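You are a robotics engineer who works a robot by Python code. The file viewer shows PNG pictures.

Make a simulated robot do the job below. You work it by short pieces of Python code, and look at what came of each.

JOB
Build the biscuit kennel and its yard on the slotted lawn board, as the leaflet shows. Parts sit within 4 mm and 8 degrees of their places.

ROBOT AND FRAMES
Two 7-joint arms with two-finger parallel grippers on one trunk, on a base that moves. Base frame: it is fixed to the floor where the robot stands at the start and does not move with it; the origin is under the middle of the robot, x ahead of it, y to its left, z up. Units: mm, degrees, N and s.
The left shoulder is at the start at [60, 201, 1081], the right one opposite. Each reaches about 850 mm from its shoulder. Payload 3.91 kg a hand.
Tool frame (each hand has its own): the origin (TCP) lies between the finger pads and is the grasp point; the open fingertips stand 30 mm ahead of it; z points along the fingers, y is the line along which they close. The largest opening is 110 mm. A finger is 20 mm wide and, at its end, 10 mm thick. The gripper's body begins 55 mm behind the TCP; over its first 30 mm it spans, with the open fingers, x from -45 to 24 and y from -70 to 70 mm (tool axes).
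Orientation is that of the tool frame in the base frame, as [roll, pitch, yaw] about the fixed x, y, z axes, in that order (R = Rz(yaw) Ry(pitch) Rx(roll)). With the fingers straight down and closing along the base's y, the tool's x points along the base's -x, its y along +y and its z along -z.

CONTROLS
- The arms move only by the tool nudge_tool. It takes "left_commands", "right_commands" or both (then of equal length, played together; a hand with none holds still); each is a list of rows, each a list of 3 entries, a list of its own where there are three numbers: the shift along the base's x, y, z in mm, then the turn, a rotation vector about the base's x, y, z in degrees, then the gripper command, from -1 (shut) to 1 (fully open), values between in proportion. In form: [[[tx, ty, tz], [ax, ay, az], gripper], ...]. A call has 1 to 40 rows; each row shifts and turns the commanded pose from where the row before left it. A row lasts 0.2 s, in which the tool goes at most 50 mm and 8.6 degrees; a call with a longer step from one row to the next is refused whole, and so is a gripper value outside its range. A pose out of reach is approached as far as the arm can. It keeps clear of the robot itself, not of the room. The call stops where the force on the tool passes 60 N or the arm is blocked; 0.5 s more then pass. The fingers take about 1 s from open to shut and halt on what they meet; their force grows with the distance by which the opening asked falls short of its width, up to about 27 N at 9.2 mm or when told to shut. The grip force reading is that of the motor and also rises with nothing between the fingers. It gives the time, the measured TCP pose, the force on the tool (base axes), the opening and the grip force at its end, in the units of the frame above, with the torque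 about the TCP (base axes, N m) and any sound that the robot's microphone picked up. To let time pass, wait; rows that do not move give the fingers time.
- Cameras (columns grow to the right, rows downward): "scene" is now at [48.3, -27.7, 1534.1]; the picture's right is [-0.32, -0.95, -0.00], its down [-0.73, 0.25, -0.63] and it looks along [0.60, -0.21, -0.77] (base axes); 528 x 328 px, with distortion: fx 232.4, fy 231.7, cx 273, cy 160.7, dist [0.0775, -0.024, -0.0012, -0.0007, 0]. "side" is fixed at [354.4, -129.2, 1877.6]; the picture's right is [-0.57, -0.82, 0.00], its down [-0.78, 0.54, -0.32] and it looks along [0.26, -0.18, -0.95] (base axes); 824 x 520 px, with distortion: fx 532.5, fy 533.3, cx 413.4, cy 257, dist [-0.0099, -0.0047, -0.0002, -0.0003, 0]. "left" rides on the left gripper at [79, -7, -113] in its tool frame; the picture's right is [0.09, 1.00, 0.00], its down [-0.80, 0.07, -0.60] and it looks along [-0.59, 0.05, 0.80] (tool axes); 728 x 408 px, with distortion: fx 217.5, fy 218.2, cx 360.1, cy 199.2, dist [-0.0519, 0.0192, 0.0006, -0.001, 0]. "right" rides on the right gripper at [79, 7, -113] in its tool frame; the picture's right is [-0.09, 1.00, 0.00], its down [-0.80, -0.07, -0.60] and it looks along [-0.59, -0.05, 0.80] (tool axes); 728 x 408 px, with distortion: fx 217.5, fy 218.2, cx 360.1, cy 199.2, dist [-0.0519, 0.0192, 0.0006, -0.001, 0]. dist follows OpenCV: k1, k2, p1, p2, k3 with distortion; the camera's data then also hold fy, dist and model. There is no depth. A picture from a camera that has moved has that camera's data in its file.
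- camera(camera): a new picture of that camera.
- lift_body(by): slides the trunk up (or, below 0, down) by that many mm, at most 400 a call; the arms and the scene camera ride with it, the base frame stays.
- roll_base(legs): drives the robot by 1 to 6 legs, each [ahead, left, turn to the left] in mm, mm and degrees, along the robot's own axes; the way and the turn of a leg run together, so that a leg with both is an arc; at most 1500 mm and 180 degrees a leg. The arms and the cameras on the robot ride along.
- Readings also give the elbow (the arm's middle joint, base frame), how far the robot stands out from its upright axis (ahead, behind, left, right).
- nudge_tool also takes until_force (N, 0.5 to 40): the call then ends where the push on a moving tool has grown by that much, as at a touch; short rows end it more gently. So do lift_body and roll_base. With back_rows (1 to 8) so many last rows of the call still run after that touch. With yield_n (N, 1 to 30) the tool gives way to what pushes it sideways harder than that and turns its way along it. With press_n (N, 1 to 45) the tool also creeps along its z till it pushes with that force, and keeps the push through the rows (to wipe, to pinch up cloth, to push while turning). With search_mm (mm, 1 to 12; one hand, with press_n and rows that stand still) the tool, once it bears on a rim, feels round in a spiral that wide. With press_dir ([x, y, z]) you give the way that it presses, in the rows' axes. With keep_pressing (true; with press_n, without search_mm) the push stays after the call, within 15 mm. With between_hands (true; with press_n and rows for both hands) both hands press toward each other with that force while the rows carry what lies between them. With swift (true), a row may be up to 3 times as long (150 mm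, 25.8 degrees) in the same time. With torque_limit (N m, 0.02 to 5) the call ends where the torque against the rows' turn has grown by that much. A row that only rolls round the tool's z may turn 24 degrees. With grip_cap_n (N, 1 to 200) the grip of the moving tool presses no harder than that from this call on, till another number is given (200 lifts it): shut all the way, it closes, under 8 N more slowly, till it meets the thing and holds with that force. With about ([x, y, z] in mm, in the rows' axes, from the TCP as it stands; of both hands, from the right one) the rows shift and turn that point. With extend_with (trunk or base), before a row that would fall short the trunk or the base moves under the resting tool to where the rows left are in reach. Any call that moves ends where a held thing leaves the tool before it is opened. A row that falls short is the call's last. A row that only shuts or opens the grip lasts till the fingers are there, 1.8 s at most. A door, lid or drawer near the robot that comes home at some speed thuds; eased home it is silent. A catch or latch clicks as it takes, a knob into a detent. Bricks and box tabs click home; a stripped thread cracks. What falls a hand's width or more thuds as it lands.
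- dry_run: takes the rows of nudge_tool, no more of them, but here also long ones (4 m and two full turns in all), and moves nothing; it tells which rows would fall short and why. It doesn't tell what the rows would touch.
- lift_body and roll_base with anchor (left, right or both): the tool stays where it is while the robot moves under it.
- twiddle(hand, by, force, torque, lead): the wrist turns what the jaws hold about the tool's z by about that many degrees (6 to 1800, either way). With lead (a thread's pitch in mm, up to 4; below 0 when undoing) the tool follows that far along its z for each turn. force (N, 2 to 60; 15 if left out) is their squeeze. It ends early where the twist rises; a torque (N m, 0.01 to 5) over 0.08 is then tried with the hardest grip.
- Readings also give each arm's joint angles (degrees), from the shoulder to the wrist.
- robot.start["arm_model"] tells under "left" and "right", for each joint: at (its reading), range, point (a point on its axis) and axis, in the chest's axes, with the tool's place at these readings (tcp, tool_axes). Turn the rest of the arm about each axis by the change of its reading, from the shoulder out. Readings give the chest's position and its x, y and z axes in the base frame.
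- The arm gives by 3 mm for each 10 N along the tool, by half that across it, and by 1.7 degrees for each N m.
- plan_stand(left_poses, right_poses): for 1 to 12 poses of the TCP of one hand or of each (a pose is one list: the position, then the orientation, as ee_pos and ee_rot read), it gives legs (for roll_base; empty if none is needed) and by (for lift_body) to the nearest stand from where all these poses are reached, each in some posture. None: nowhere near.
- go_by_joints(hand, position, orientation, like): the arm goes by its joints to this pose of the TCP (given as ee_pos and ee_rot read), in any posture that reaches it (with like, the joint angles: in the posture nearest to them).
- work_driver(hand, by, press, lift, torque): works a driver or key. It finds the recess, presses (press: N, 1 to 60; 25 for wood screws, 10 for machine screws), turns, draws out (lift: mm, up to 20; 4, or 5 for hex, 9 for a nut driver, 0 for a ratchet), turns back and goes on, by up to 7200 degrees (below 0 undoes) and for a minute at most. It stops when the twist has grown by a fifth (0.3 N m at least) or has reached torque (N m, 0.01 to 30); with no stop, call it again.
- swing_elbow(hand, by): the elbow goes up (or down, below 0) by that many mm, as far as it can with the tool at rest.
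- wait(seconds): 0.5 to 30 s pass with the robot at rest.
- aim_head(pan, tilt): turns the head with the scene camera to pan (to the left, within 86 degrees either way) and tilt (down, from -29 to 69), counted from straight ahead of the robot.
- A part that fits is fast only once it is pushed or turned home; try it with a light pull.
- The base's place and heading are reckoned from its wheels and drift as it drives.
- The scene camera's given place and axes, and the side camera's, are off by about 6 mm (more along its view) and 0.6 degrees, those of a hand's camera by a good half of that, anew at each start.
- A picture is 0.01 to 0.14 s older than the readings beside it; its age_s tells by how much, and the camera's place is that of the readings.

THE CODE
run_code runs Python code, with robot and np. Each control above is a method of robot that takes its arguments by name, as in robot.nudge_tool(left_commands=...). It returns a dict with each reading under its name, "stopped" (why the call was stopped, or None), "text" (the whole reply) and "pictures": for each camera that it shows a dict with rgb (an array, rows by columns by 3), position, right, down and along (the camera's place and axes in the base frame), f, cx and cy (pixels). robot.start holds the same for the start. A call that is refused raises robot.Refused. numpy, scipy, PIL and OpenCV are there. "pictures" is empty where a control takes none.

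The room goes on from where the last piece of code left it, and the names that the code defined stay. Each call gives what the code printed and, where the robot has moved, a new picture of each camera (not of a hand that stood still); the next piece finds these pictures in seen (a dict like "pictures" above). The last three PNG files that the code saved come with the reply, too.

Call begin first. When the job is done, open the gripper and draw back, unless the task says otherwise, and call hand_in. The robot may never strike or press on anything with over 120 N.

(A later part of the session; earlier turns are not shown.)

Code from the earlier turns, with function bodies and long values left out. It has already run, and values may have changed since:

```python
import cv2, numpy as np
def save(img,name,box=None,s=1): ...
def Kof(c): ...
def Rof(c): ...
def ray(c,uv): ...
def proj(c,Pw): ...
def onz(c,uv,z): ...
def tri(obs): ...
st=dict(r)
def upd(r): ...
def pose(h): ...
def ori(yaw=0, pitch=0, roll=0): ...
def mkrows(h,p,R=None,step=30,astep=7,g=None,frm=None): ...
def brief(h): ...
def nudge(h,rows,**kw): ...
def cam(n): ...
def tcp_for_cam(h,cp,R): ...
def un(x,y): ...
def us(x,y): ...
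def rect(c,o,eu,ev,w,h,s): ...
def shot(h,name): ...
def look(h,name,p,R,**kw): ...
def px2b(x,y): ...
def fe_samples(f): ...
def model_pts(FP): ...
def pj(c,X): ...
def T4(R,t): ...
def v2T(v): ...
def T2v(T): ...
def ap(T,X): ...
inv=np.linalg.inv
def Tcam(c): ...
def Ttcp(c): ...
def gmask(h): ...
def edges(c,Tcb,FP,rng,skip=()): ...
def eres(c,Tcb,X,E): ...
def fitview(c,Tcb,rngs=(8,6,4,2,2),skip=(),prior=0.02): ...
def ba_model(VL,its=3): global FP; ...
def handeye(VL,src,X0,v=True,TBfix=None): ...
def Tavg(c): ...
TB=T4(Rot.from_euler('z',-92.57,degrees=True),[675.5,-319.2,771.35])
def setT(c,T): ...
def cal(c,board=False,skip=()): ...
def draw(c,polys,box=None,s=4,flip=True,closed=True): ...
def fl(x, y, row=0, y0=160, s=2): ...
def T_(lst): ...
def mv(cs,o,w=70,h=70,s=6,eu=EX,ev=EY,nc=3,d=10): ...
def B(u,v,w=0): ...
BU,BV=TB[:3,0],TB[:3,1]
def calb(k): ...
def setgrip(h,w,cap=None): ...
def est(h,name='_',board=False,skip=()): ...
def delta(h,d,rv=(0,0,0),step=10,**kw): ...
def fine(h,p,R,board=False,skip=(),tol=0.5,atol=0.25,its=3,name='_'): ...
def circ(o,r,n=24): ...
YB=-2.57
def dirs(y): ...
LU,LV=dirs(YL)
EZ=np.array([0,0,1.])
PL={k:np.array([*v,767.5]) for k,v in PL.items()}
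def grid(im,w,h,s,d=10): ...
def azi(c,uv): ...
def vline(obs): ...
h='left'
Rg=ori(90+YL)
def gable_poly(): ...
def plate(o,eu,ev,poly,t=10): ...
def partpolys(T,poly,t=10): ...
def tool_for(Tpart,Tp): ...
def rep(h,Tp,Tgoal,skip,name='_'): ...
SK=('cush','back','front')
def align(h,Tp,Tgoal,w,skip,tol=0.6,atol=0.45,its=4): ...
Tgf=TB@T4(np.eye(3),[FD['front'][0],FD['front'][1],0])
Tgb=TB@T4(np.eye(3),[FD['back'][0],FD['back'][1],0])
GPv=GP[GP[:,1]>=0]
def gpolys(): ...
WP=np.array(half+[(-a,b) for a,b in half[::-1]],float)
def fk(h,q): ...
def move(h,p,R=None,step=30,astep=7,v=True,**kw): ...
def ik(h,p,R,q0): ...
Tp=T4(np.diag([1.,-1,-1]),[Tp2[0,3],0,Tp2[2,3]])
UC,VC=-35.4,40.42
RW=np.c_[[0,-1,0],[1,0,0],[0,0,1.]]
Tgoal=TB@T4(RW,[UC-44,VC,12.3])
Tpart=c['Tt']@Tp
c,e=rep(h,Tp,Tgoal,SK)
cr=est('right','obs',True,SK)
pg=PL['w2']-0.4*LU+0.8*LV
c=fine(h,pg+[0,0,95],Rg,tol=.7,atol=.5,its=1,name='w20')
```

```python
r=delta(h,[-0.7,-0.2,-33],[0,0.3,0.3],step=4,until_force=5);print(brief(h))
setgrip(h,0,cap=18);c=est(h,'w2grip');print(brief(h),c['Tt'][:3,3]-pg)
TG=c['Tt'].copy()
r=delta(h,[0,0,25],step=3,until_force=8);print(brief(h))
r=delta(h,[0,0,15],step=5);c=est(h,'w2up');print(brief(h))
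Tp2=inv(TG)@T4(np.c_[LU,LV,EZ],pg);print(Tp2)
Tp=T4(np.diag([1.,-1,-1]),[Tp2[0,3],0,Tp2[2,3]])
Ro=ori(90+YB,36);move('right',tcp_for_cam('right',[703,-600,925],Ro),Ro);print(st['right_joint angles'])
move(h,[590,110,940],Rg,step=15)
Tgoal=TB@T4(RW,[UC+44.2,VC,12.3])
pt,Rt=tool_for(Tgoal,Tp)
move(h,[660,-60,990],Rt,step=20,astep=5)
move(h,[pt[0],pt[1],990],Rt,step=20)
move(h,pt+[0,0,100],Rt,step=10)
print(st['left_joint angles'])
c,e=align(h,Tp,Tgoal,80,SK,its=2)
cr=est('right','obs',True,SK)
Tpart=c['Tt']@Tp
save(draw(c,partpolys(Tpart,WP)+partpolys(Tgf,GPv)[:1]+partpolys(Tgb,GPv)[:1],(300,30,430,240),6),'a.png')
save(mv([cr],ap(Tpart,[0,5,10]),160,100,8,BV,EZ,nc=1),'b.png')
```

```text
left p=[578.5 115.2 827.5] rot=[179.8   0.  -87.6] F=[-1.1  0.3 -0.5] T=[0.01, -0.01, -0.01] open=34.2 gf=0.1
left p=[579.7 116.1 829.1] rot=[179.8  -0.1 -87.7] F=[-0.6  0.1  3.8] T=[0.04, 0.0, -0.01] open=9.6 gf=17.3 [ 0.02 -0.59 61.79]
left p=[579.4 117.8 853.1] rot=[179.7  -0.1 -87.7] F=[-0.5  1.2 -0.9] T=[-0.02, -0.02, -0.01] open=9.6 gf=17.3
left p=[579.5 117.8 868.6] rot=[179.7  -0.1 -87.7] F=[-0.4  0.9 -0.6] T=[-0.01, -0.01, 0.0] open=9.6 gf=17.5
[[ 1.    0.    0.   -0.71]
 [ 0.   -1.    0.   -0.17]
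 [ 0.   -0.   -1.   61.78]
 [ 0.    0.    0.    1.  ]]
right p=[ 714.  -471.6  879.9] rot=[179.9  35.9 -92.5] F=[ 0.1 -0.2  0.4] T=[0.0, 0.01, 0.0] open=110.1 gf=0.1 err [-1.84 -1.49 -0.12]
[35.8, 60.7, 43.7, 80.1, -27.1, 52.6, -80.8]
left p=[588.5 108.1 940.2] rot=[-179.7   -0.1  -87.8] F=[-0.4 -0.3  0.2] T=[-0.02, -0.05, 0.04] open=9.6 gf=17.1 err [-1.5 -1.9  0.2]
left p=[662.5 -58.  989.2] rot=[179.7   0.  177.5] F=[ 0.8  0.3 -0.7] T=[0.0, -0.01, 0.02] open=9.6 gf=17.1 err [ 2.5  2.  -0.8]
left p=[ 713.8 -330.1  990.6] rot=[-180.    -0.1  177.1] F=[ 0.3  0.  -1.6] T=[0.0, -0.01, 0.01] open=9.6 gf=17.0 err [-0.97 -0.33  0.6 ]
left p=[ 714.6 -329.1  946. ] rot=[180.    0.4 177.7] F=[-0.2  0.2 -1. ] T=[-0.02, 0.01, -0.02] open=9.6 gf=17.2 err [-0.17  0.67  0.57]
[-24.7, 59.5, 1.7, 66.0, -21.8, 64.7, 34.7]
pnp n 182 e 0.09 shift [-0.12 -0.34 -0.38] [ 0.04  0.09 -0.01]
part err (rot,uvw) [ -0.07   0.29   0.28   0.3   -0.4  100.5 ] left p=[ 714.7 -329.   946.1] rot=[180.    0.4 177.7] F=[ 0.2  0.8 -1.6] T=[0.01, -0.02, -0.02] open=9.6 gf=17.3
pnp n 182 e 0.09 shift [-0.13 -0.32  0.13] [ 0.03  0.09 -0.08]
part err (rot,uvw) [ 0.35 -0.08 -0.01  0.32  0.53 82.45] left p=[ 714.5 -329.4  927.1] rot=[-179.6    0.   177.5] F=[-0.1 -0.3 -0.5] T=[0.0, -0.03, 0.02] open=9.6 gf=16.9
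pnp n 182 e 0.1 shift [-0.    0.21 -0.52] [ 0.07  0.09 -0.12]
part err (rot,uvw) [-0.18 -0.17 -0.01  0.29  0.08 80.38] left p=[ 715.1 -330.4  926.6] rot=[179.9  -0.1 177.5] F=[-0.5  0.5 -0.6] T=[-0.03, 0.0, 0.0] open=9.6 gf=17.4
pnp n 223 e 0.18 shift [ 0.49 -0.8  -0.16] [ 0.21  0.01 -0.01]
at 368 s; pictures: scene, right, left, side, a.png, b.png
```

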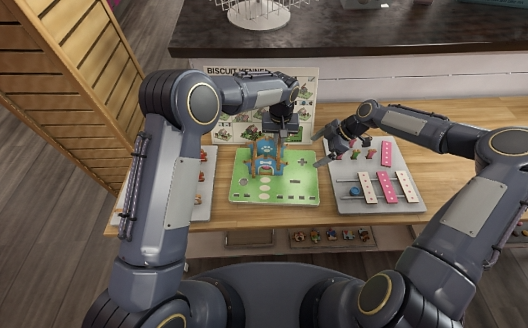

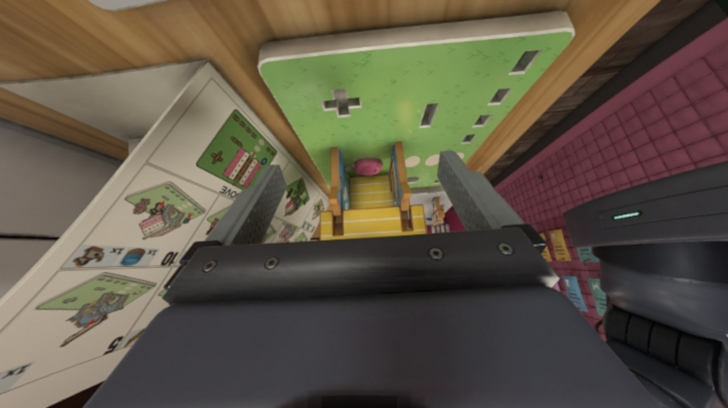

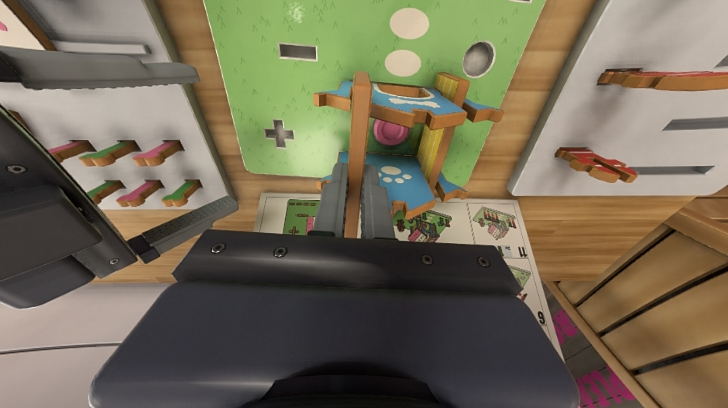

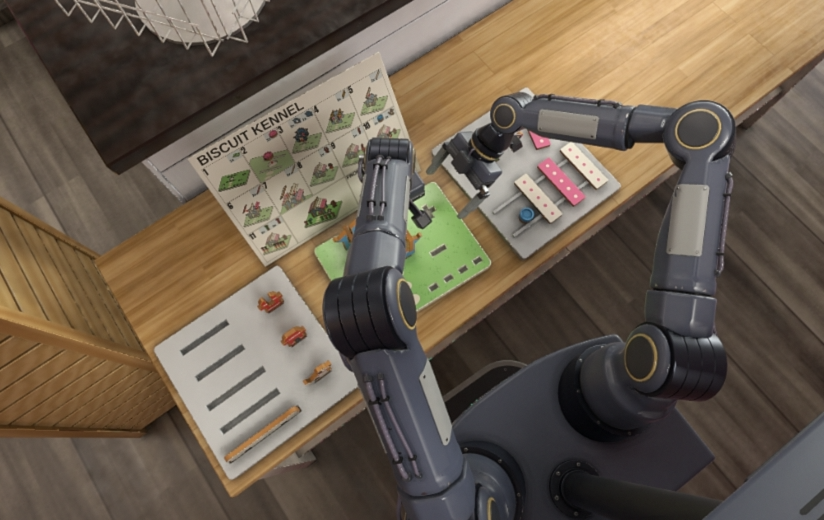

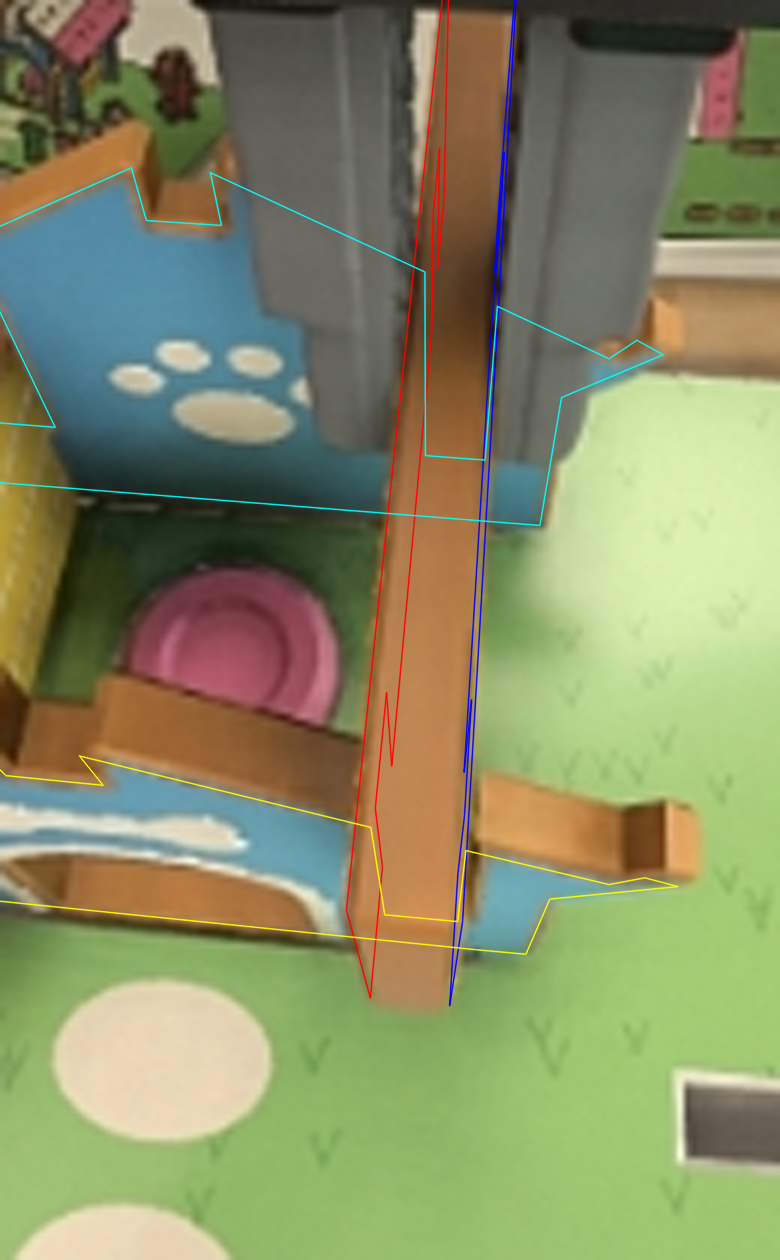

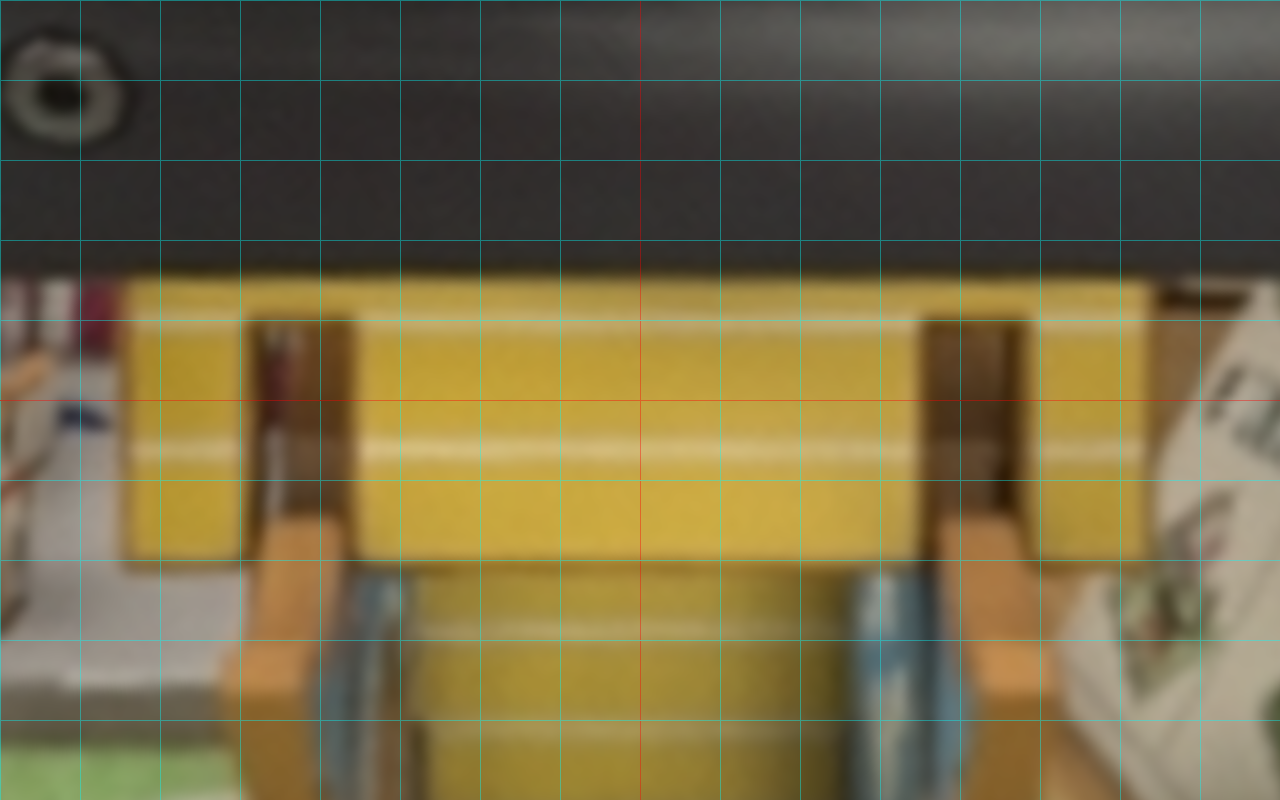

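```python
Tgoal=TB@T4(RW,[UC+44.9,VC,12.3])
c,e=align(h,Tp,Tgoal,67,SK,its=3,tol=.5)
r=delta(h,[0,0,37-e[5]],step=2,until_force=3)
c,e=rep(h,Tp,Tgoal,SK)
if e[5]<40:
    r=delta(h,[0,0,-e[5]-2],step=2,until_force=3.5)
    c,e=rep(h,Tp,Tgoal,SK)
cr=est('right','obs',True,SK)
save(draw(cr,partpolys(Tgoal,WP)[1:],s=7),'b.png')
```

```text
pnp n 182 e 0.1 shift [ 0.07  0.16 -0.59] [ 0.09  0.11 -0.12]
part err (rot,uvw) [-0.2  -0.19 -0.01  0.28 -0.58 80.31] left p=[ 715.  -330.4  926.6] rot=[179.9  -0.1 177.5] F=[ 0.1 -0.2 -0.8] T=[0.0, 0.0, 0.02] open=9.6 gf=17.5
pnp n 171 e 0.1 shift [-0.23 -0.2  -0.34] [ 0.06  0.01 -0.05]
part err (rot,uvw) [ 0.23  0.3  -0.   -1.   -0.39 67.65] left p=[ 715.9 -329.1  912.8] rot=[-179.7    0.3  177.5] F=[ 0.  -0.3 -0.8] T=[-0.01, -0.02, -0.01] open=9.6 gf=17.4
pnp n 173 e 0.1 shift [ 0.25 -0.73 -1.25] [-0.04  0.03 -0.06]
part err (rot,uvw) [-0.18 -0.13 -0.01 -0.62  0.34 66.55] left p=[ 714.8 -330.2  913.6] rot=[179.8  -0.2 177.5] F=[ 0.3  0.2 -1. ] T=[0.01, 0.01, 0.0] open=9.6 gf=17.0
pnp n 175 e 0.1 shift [-0.61 -1.09  0.17] [-0.06 -0.03 -0.07]
part err (rot,uvw) [-0.13 -0.11 -0.    0.36 -0.85 67.61] left p=[ 715.3 -328.9  912.9] rot=[179.8  -0.2 177.5] F=[ 0.1  0.2 -0.7] T=[-0.01, 0.0, 0.0] open=9.6 gf=17.4
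STOPPED: stopped in row 4 (left hand): the force on the tool changed by as much as was asked; the commanded pose now lies on the row's line, as far along as the tool got
pnp n 175 e 0.1 shift [-0.14 -0.3  -0.01] [-0.03  0.02 -0.02]
part err (rot,uvw) [-0.17 -0.13 -0.01  0.36 -0.81 64.51] left p=[ 714.6 -329.7  910. ] rot=[179.8  -0.2 177.5] F=[ 0.3 -0.1 -0.2] T=[-0.01, 0.02, 0.03] open=9.6 gf=17.3
pnp n 223 e 0.19 shift [ 0.54 -0.76 -0.23] [0.21 0.02 0.02]
at 375 s; pictures: scene, left, side, b.png
```

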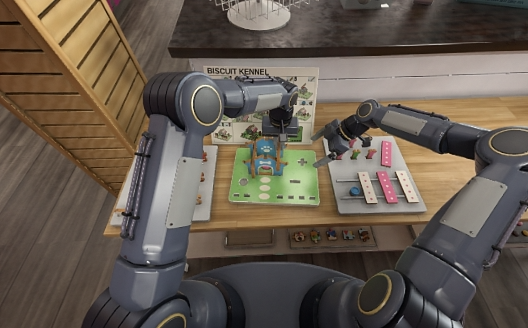

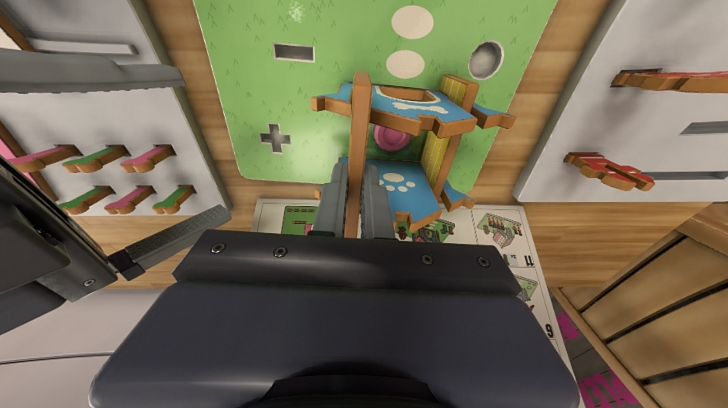

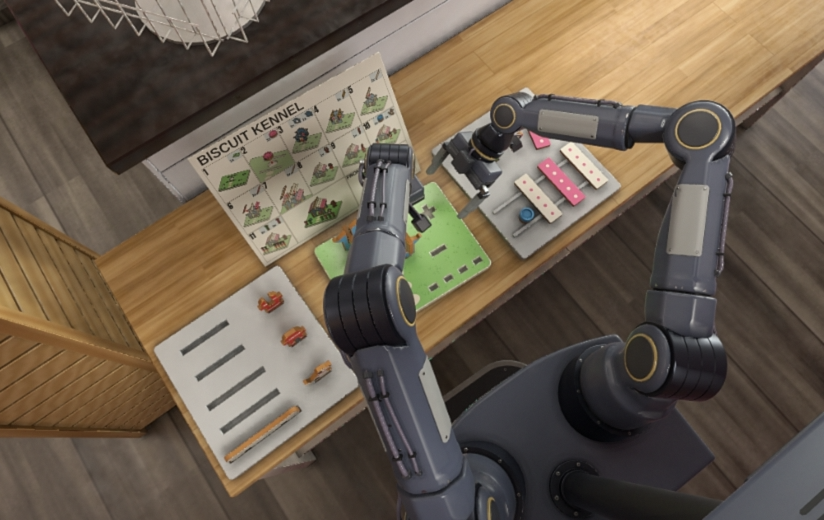

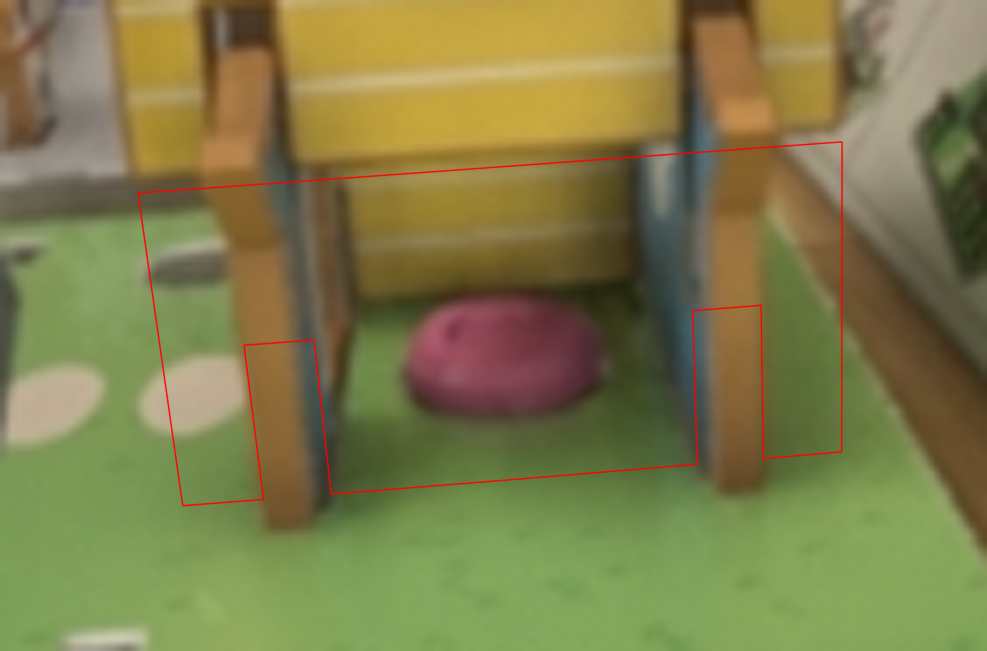

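```python
delta(h,BU*1.3+[0,0,0.5]);c,e=rep(h,Tp,Tgoal,SK)
r=delta(h,[0,0,37-e[5]],step=2,until_force=3)
c,e=rep(h,Tp,Tgoal,SK)
if e[5]<40:
    r=delta(h,[0,0,-e[5]-2],step=2,until_force=3.5)
    c,e=rep(h,Tp,Tgoal,SK)
cr=est('right','obs',True,SK)
save(draw(cr,partpolys(Tgoal,WP)[1:],s=7),'b.png')
```

```text
pnp n 175 e 0.1 shift [ 0.37  0.65 -0.26] [-0.03 -0.11 -0.05]
part err (rot,uvw) [-0.16 -0.06 -0.01  0.43  0.15 64.49] left p=[ 714.7 -331.2  911.1] rot=[179.8  -0.2 177.5] F=[-0.1  0.4 -1. ] T=[0.01, -0.04, -0.02] open=9.6 gf=17.5
pnp n 160 e 0.11 shift [ 0.56 -1.02 -0.55] [-0.08 -0.   -0.06]
part err (rot,uvw) [-0.21 -0.13 -0.    1.77  0.96 37.14] left p=[ 713.1 -330.6  882.8] rot=[179.7  -0.2 177.5] F=[-0.7  0.6 -1.4] T=[0.03, -0.01, -0.01] open=9.6 gf=17.5
STOPPED: stopped in row 20 (left hand): the force on the tool changed by as much as was asked; the commanded pose now lies on the row's line, as far along as the tool got
pnp n 147 e 0.11 shift [ 0.16 -0.12 -0.14] [-0.06  0.03 -0.08]
part err (rot,uvw) [-0.09 -0.1  -0.01  1.09  0.45  0.81] left p=[ 714.3 -331.4  846.3] rot=[179.8  -0.1 177.5] F=[ 0.8  1.  -1.6] T=[-0.01, -0.04, 0.03] open=9.6 gf=17.2
pnp n 195 e 0.19 shift [ 0.38 -0.77 -0.05] [ 0.16 -0.03 -0.04]
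at 385 s; pictures: scene, left, side, b.png
```

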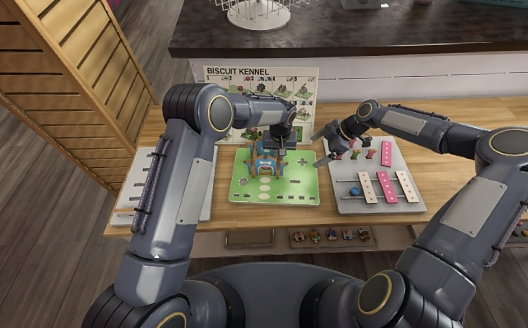

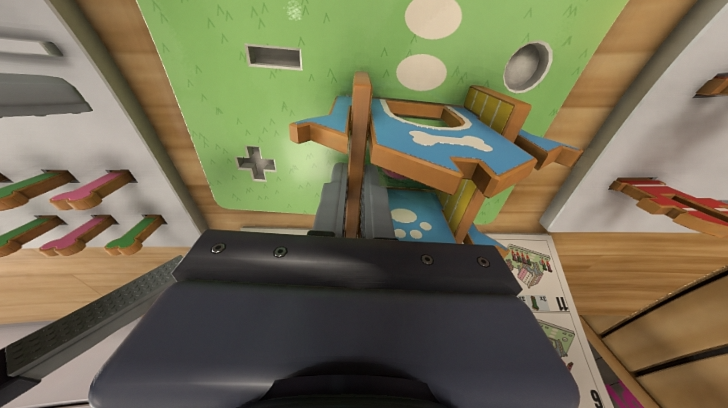

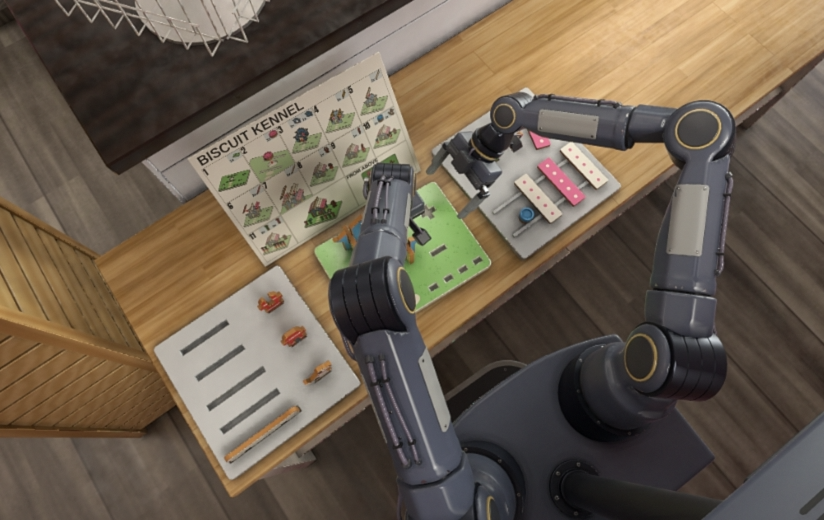

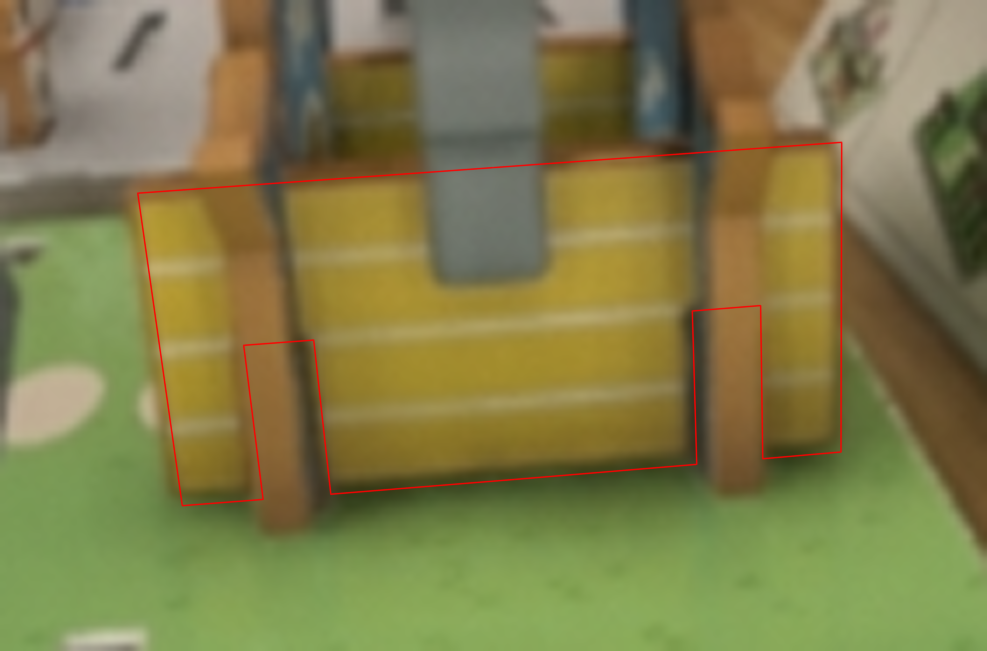

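```python
delta(h,BV*1.2-0.4*BU);c,e=rep(h,Tp,Tgoal,SK)
setgrip(h,34);delta(h,[0,0,115],step=10)
TW2=Tgoal.copy()
cr=est('right','obs',True,SK)
save(draw(cr,partpolys(Tgoal,WP)[1:]+gpolys(),s=7),'b.png')
setgrip(h,110)
look(h,'K4',(690,-285,965),ori(YB))
look(h,'K5',(717,-260,965),ori(90+YB))
CK={k:cal(k,True,SK) for k in('K4','K5')}
save(np.vstack([draw(CK[k],gpolys(),(260,30,460,230),4) for k in('K4','K5')]),'a.png')
```

```text
pnp n 147 e 0.13 shift [ 0.72 -0.47 -0.12] [-0.07  0.05 -0.08]
part err (rot,uvw) [-0.11 -0.2  -0.    0.26  0.27  0.7 ] left p=[ 714.5 -331.   845.2] rot=[179.8  -0.2 177.5] F=[-0.2 -0.8  0.4] T=[0.01, -0.02, -0.01] open=9.6 gf=17.3
pnp n 197 e 0.21 shift [ 0.46 -0.56 -0.21] [0.16 0.01 0.  ]
pnp n 294 e 0.09 shift [-0.22 -0.62  0.26] [ 0.11 -0.02  0.05]
pnp n 171 e 0.08 shift [-0.1   0.1   0.81] [ 0.13 -0.23 -0.06]
at 397 s; pictures: scene, left, side, b.png, a.png
```

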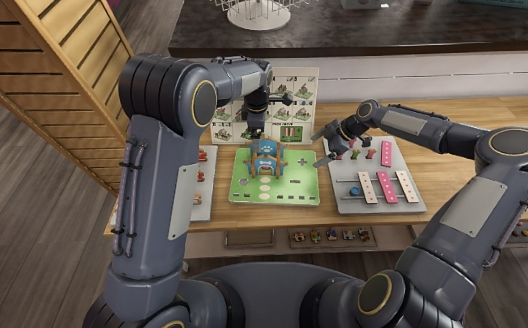

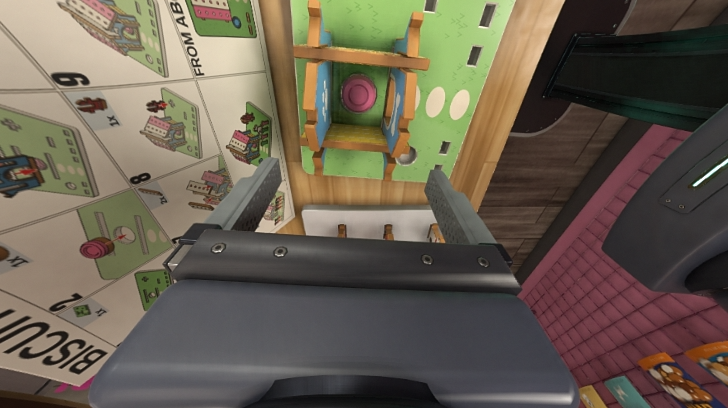

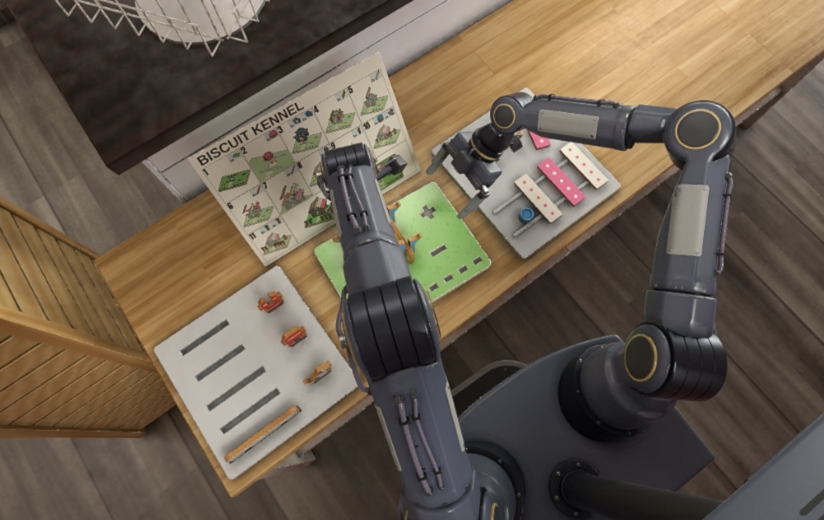

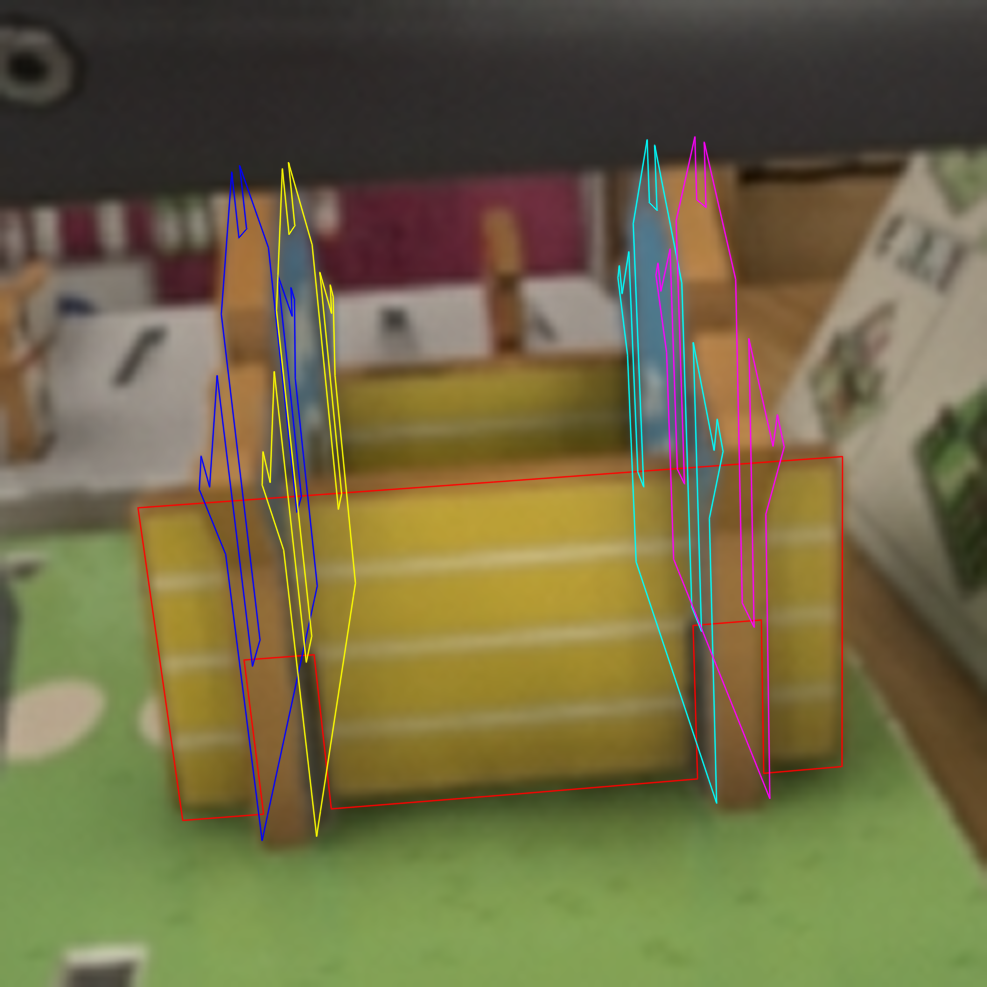

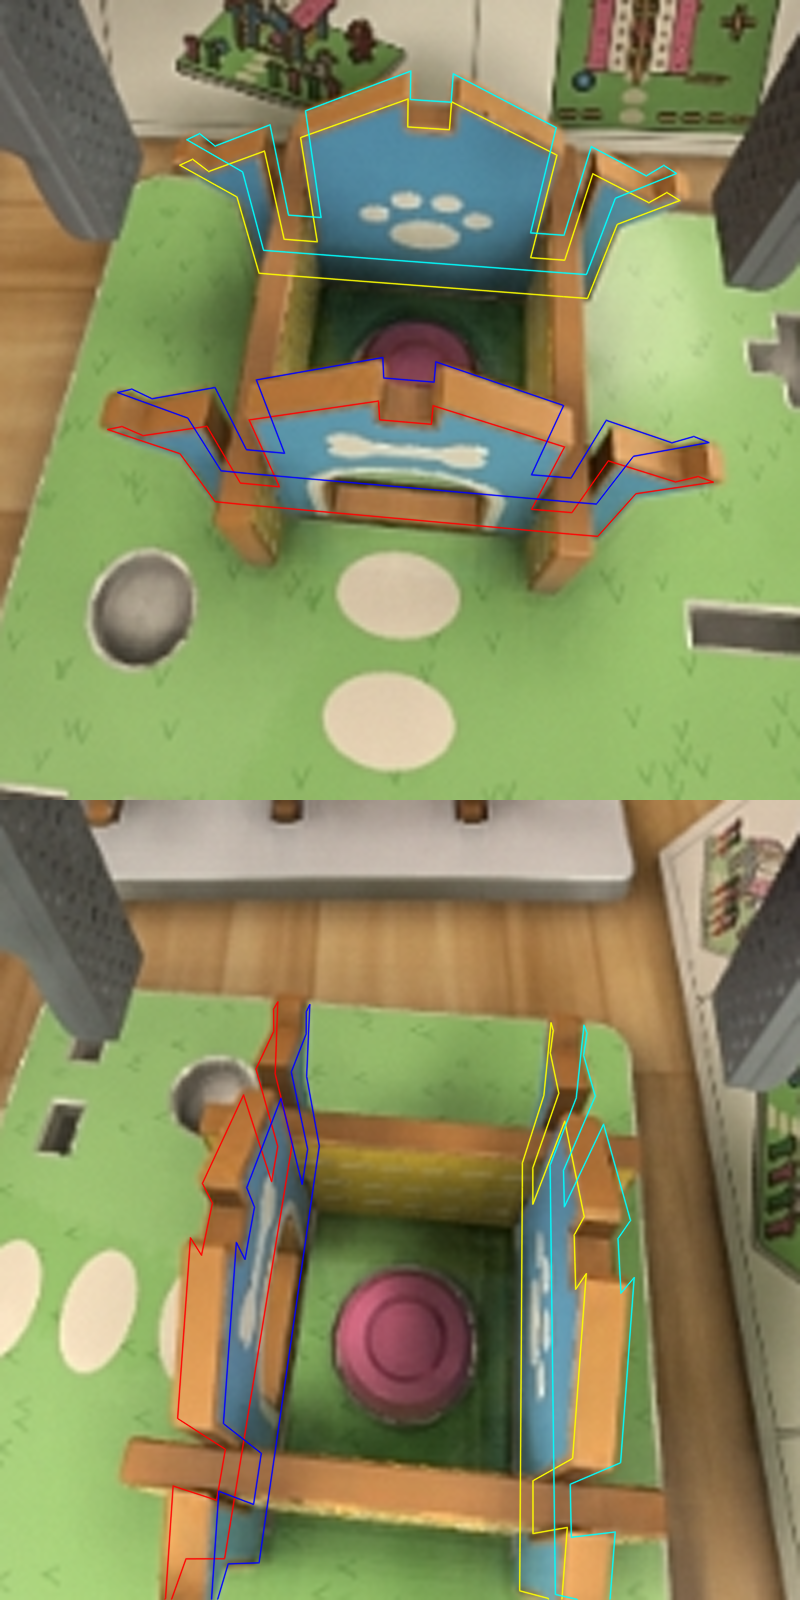

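```python
half=[(0,-8),(35.5,-8),(35.5,4),(48.5,4),(48.5,-8),(58,-8),(63,-11.5),(70,-11.5),(76,-8),(79.5,0),(78,8),(74,12),(78,16),(79.5,24),(76,32),(70,35.5),(63,35.5),(58,32),(0,32)]
RP=np.array(half+[(-a,b) for a,b in half[::-1]],float)
setgrip(h,34)
pg=PL['ridge']-0.3*LU+0.3*LV
move(h,[600,40,950],Rg)
move(h,pg+[0,0,140],Rg)
move(h,pg+[0,0,80],Rg,step=10)
c=fine(h,pg+[0,0,80],Rg,tol=.7,atol=.5,its=1,name='rd0')
print(brief(h),st['left_joint angles'])
save(draw(c,plate(pg,LU,LV,RP),(290,10,440,240),6),'a.png')
```

```text
left p=[600.3  38.9 949.4] rot=[179.8   0.  -88.1] F=[ 0.3 -0.3  0.3] T=[-0.01, -0.01, 0.01] open=33.5 gf=0.1 err [ 0.3 -1.1 -0.6]
left p=[524.2 116.9 907.4] rot=[180.   -0.1 -87.6] F=[-0.4  0.3  0.4] T=[0.0, -0.03, -0.01] open=33.5 gf=0.0 err [ 0.61  2.29 -0.1 ]
left p=[523.4 112.4 846.2] rot=[179.9   0.  -87.6] F=[-0.2 -0.8 -0.5] T=[0.0, -0.02, 0.02] open=33.5 gf=0.0 err [-0.19 -2.21 -1.3 ]
  fine err [-0.67 -2.27 -0.55] [-0.13  0.01  0.18]
  fine err [-0.24  0.63  0.75] [ 0.22 -0.18 -0.03]
left p=[524.1 115.7 847.9] rot=[-179.8    0.2  -87.8] F=[-1.3  0.  -0.4] T=[-0.01, -0.03, 0.08] open=33.5 gf=0.1 [14.3, 33.3, -27.0, 110.3, -3.8, 27.1, 59.8]
at 408 s; pictures: scene, left, side, a.png
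```

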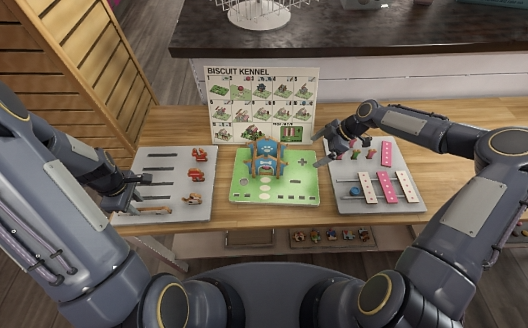

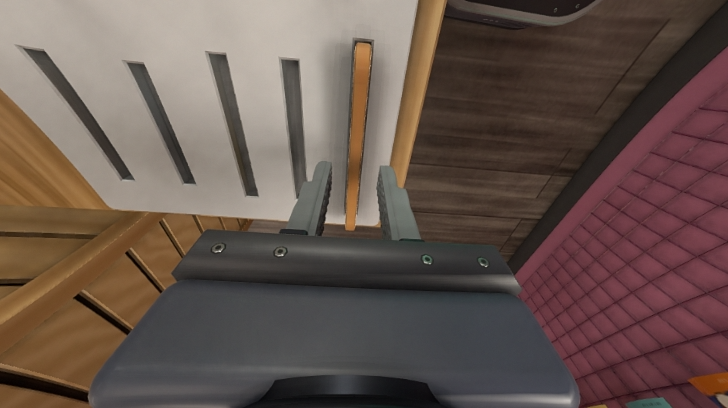

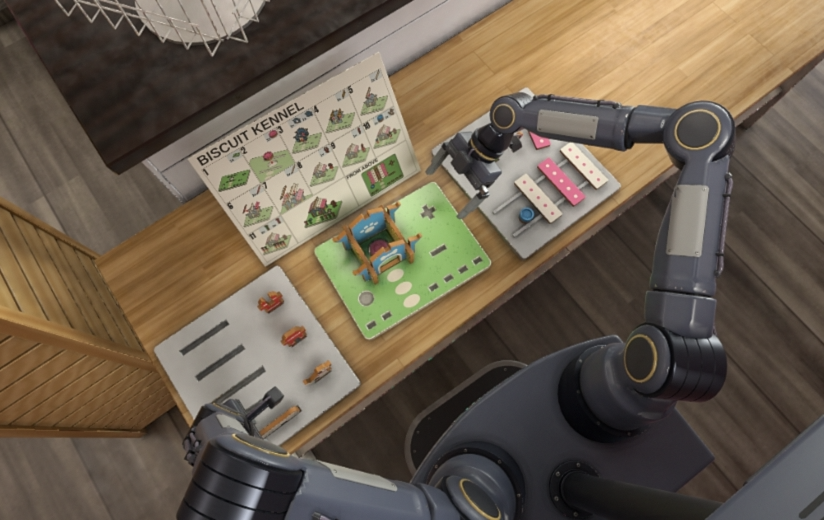

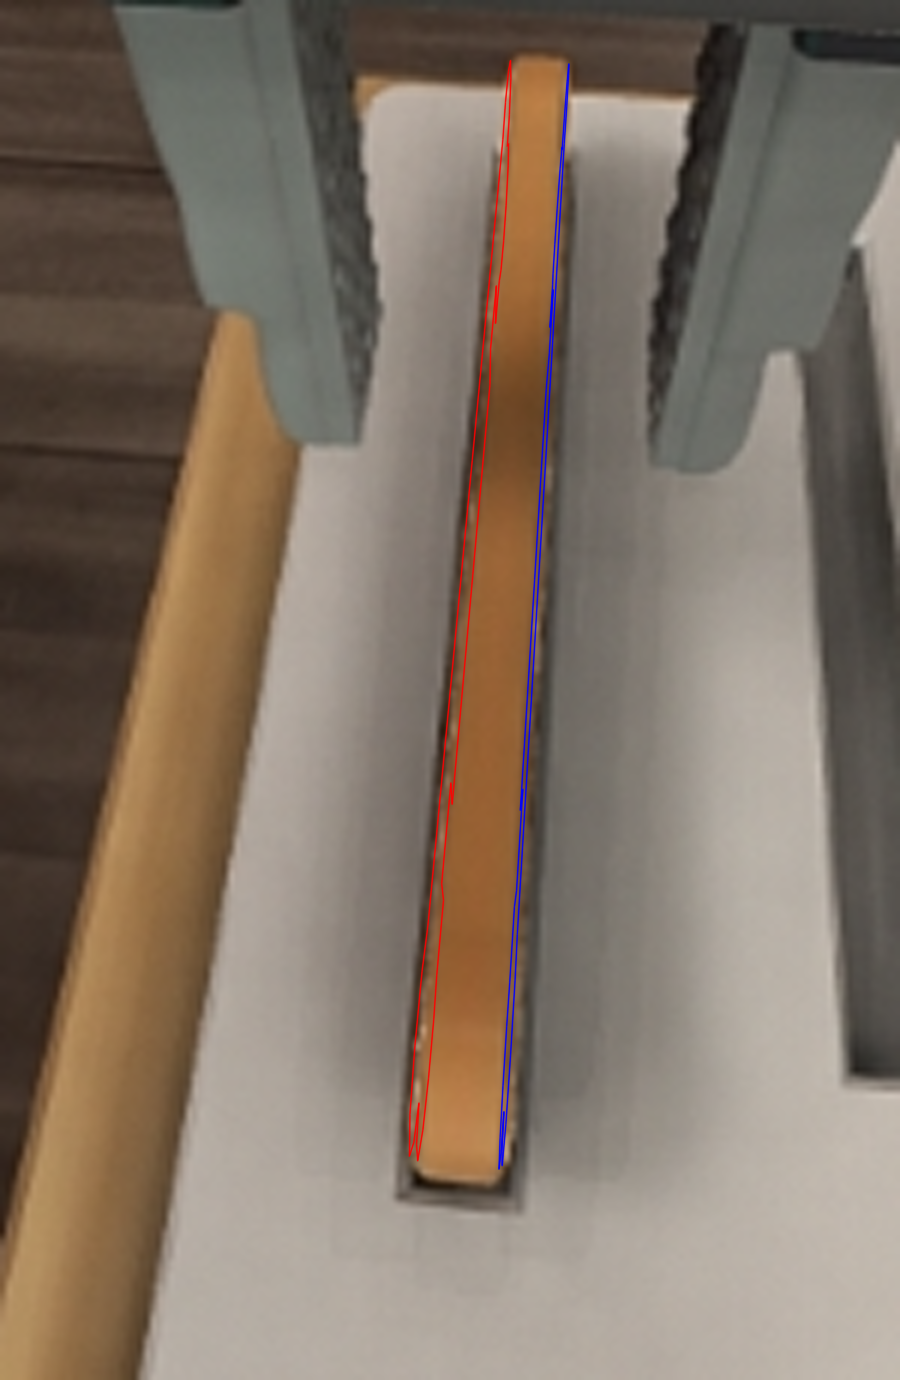

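```python
r=delta(h,[0.4,-0.6,-37],step=4,until_force=5);print(brief(h))
setgrip(h,0,cap=18);c=est(h,'rdgrip');print(brief(h),c['Tt'][:3,3]-pg)
TG=c['Tt'].copy()
r=delta(h,[0,0,25],step=3,until_force=8);print(brief(h))
r=delta(h,[0,0,15],step=5);c=est(h,'rdup');print(brief(h))
Tp2=inv(TG)@T4(np.c_[LU,LV,EZ],pg);print(Tp2)
Tp=T4(np.diag([1.,-1,-1]),[Tp2[0,3]+.3,0,Tp2[2,3]])
Ro=ori(90+YB,36);move('right',tcp_for_cam('right',[703,-560,990],Ro),Ro);print(st['right_joint angles'])
move(h,[560,100,930],Rg,step=15)
Tgoal=TB@T4(RW,[UC+0.6,VC-0.4,100])
pt,Rt=tool_for(Tgoal,Tp)
move(h,[660,-60,975],Rt,step=20,astep=5)
move(h,[pt[0],pt[1],975],Rt,step=20)
move(h,pt+[0,0,32],Rt,step=10)
print(st['left_joint angles'])
c,e=align(h,Tp,Tgoal,20,SK,its=2)
cr=est('right','obs',True,SK)
Tpart=c['Tt']@Tp
save(draw(c,partpolys(Tpart,RP)+partpolys(Tgf,GPv)[:1]+partpolys(Tgb,GPv)[:1],(300,10,430,240),6),'a.png')
save(mv([cr],ap(Tpart,[0,5,10]),180,100,7,BV,EZ,nc=1),'b.png')
```

```text
left p=[524.  113.2 809.9] rot=[-179.8    0.2  -87.8] F=[ 0.  -0.4  0.8] T=[0.0, -0.03, 0.02] open=33.5 gf=0.1
left p=[523.4 114.  810.9] rot=[-179.6    0.   -87.8] F=[ 0.1 -0.2  1.3] T=[0.01, 0.04, 0.0] open=9.4 gf=17.2 [-0.46 -1.06 43.09]
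left p=[524.6 113.4 836.2] rot=[-179.6    0.1  -87.8] F=[-0.2 -0.6 -1.5] T=[0.0, 0.0, -0.02] open=9.4 gf=17.5
left p=[523.1 113.8 851.5] rot=[-179.6    0.1  -87.8] F=[ 0.5  0.  -0.4] T=[-0.02, 0.03, 0.04] open=9.4 gf=17.2
[[ 1.    0.   -0.   -1.02]
 [ 0.   -1.   -0.01 -0.21]
 [-0.    0.01 -1.   43.09]
 [ 0.    0.    0.    1.  ]]
right p=[ 717.8 -427.8  946.1] rot=[-180.    35.9  -92.5] F=[-0.1 -0.3 -0.4] T=[0.0, 0.0, 0.01] open=110.1 gf=0.1 err [1.96 2.31 1.08]
[29.5, 55.0, 45.3, 80.7, -24.5, 55.0, -73.6]
left p=[560.1 100.1 929.9] rot=[180.    0.2 -87.7] F=[ 0.  -0.6 -1. ] T=[0.0, -0.04, -0.02] open=9.4 gf=17.6 err [ 0.1  0.1 -0.1]
left p=[661.4 -59.1 976.6] rot=[179.9  -0.1 177.3] F=[-0.4  0.4 -0.8] T=[0.01, 0.0, 0.01] open=9.4 gf=17.2 err [1.4 0.9 1.6]
left p=[ 716.4 -286.3  975.4] rot=[180.   -0.1 177.4] F=[ 0.3 -0.3 -0.4] T=[0.0, -0.03, 0.01] open=9.4 gf=17.6 err [ 0.08 -0.1   0.4 ]
left p=[ 715.7 -286.1  945.9] rot=[180.   -0.1 177.4] F=[ 0.4 -0.5 -1.6] T=[-0.03, 0.0, -0.03] open=9.4 gf=17.2 err [-0.62  0.1  -0.54]
[-21.9, 55.9, -0.8, 70.2, -20.3, 63.0, 29.8]
pnp n 156 e 0.08 shift [ 0.66 -0.53  0.62] [0.19 0.02 0.  ]
part err (rot,uvw) [-0.23 -0.13 -0.05  0.49 -0.31 31.48] left p=[ 715.5 -286.2  944.6] rot=[180.   -0.1 177.4] F=[-0.2 -0.4 -0.6] T=[0.01, 0.01, -0.01] open=9.4 gf=17.3
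pnp n 155 e 0.11 shift [-0.73 -1.59 -0.55] [ 0.04  0.01 -0.06]
part err (rot,uvw) [-0.09 -0.15 -0.07 -0.68 -0.16 20.31] left p=[ 717.7 -284.6  934.1] rot=[180.   -0.1 177.4] F=[ 0.1 -0.9 -0.4] T=[0.0, -0.01, -0.01] open=9.4 gf=16.7
pnp n 156 e 0.1 shift [-0.54 -0.18  0.24] [ 0.04 -0.02 -0.03]
part err (rot,uvw) [ 0.32  0.35 -0.05  0.31 -0.27 20.45] left p=[ 716.7 -286.2  935. ] rot=[-179.7    0.3  177.4] F=[-0.9  0.  -0.1] T=[0.0, -0.01, 0.0] open=9.4 gf=17.5
pnp n 242 e 0.15 shift [ 0.56 -0.58 -0.07] [0.1  0.02 0.02]
at 432 s; pictures: scene, right, left, side, a.png, b.png
```

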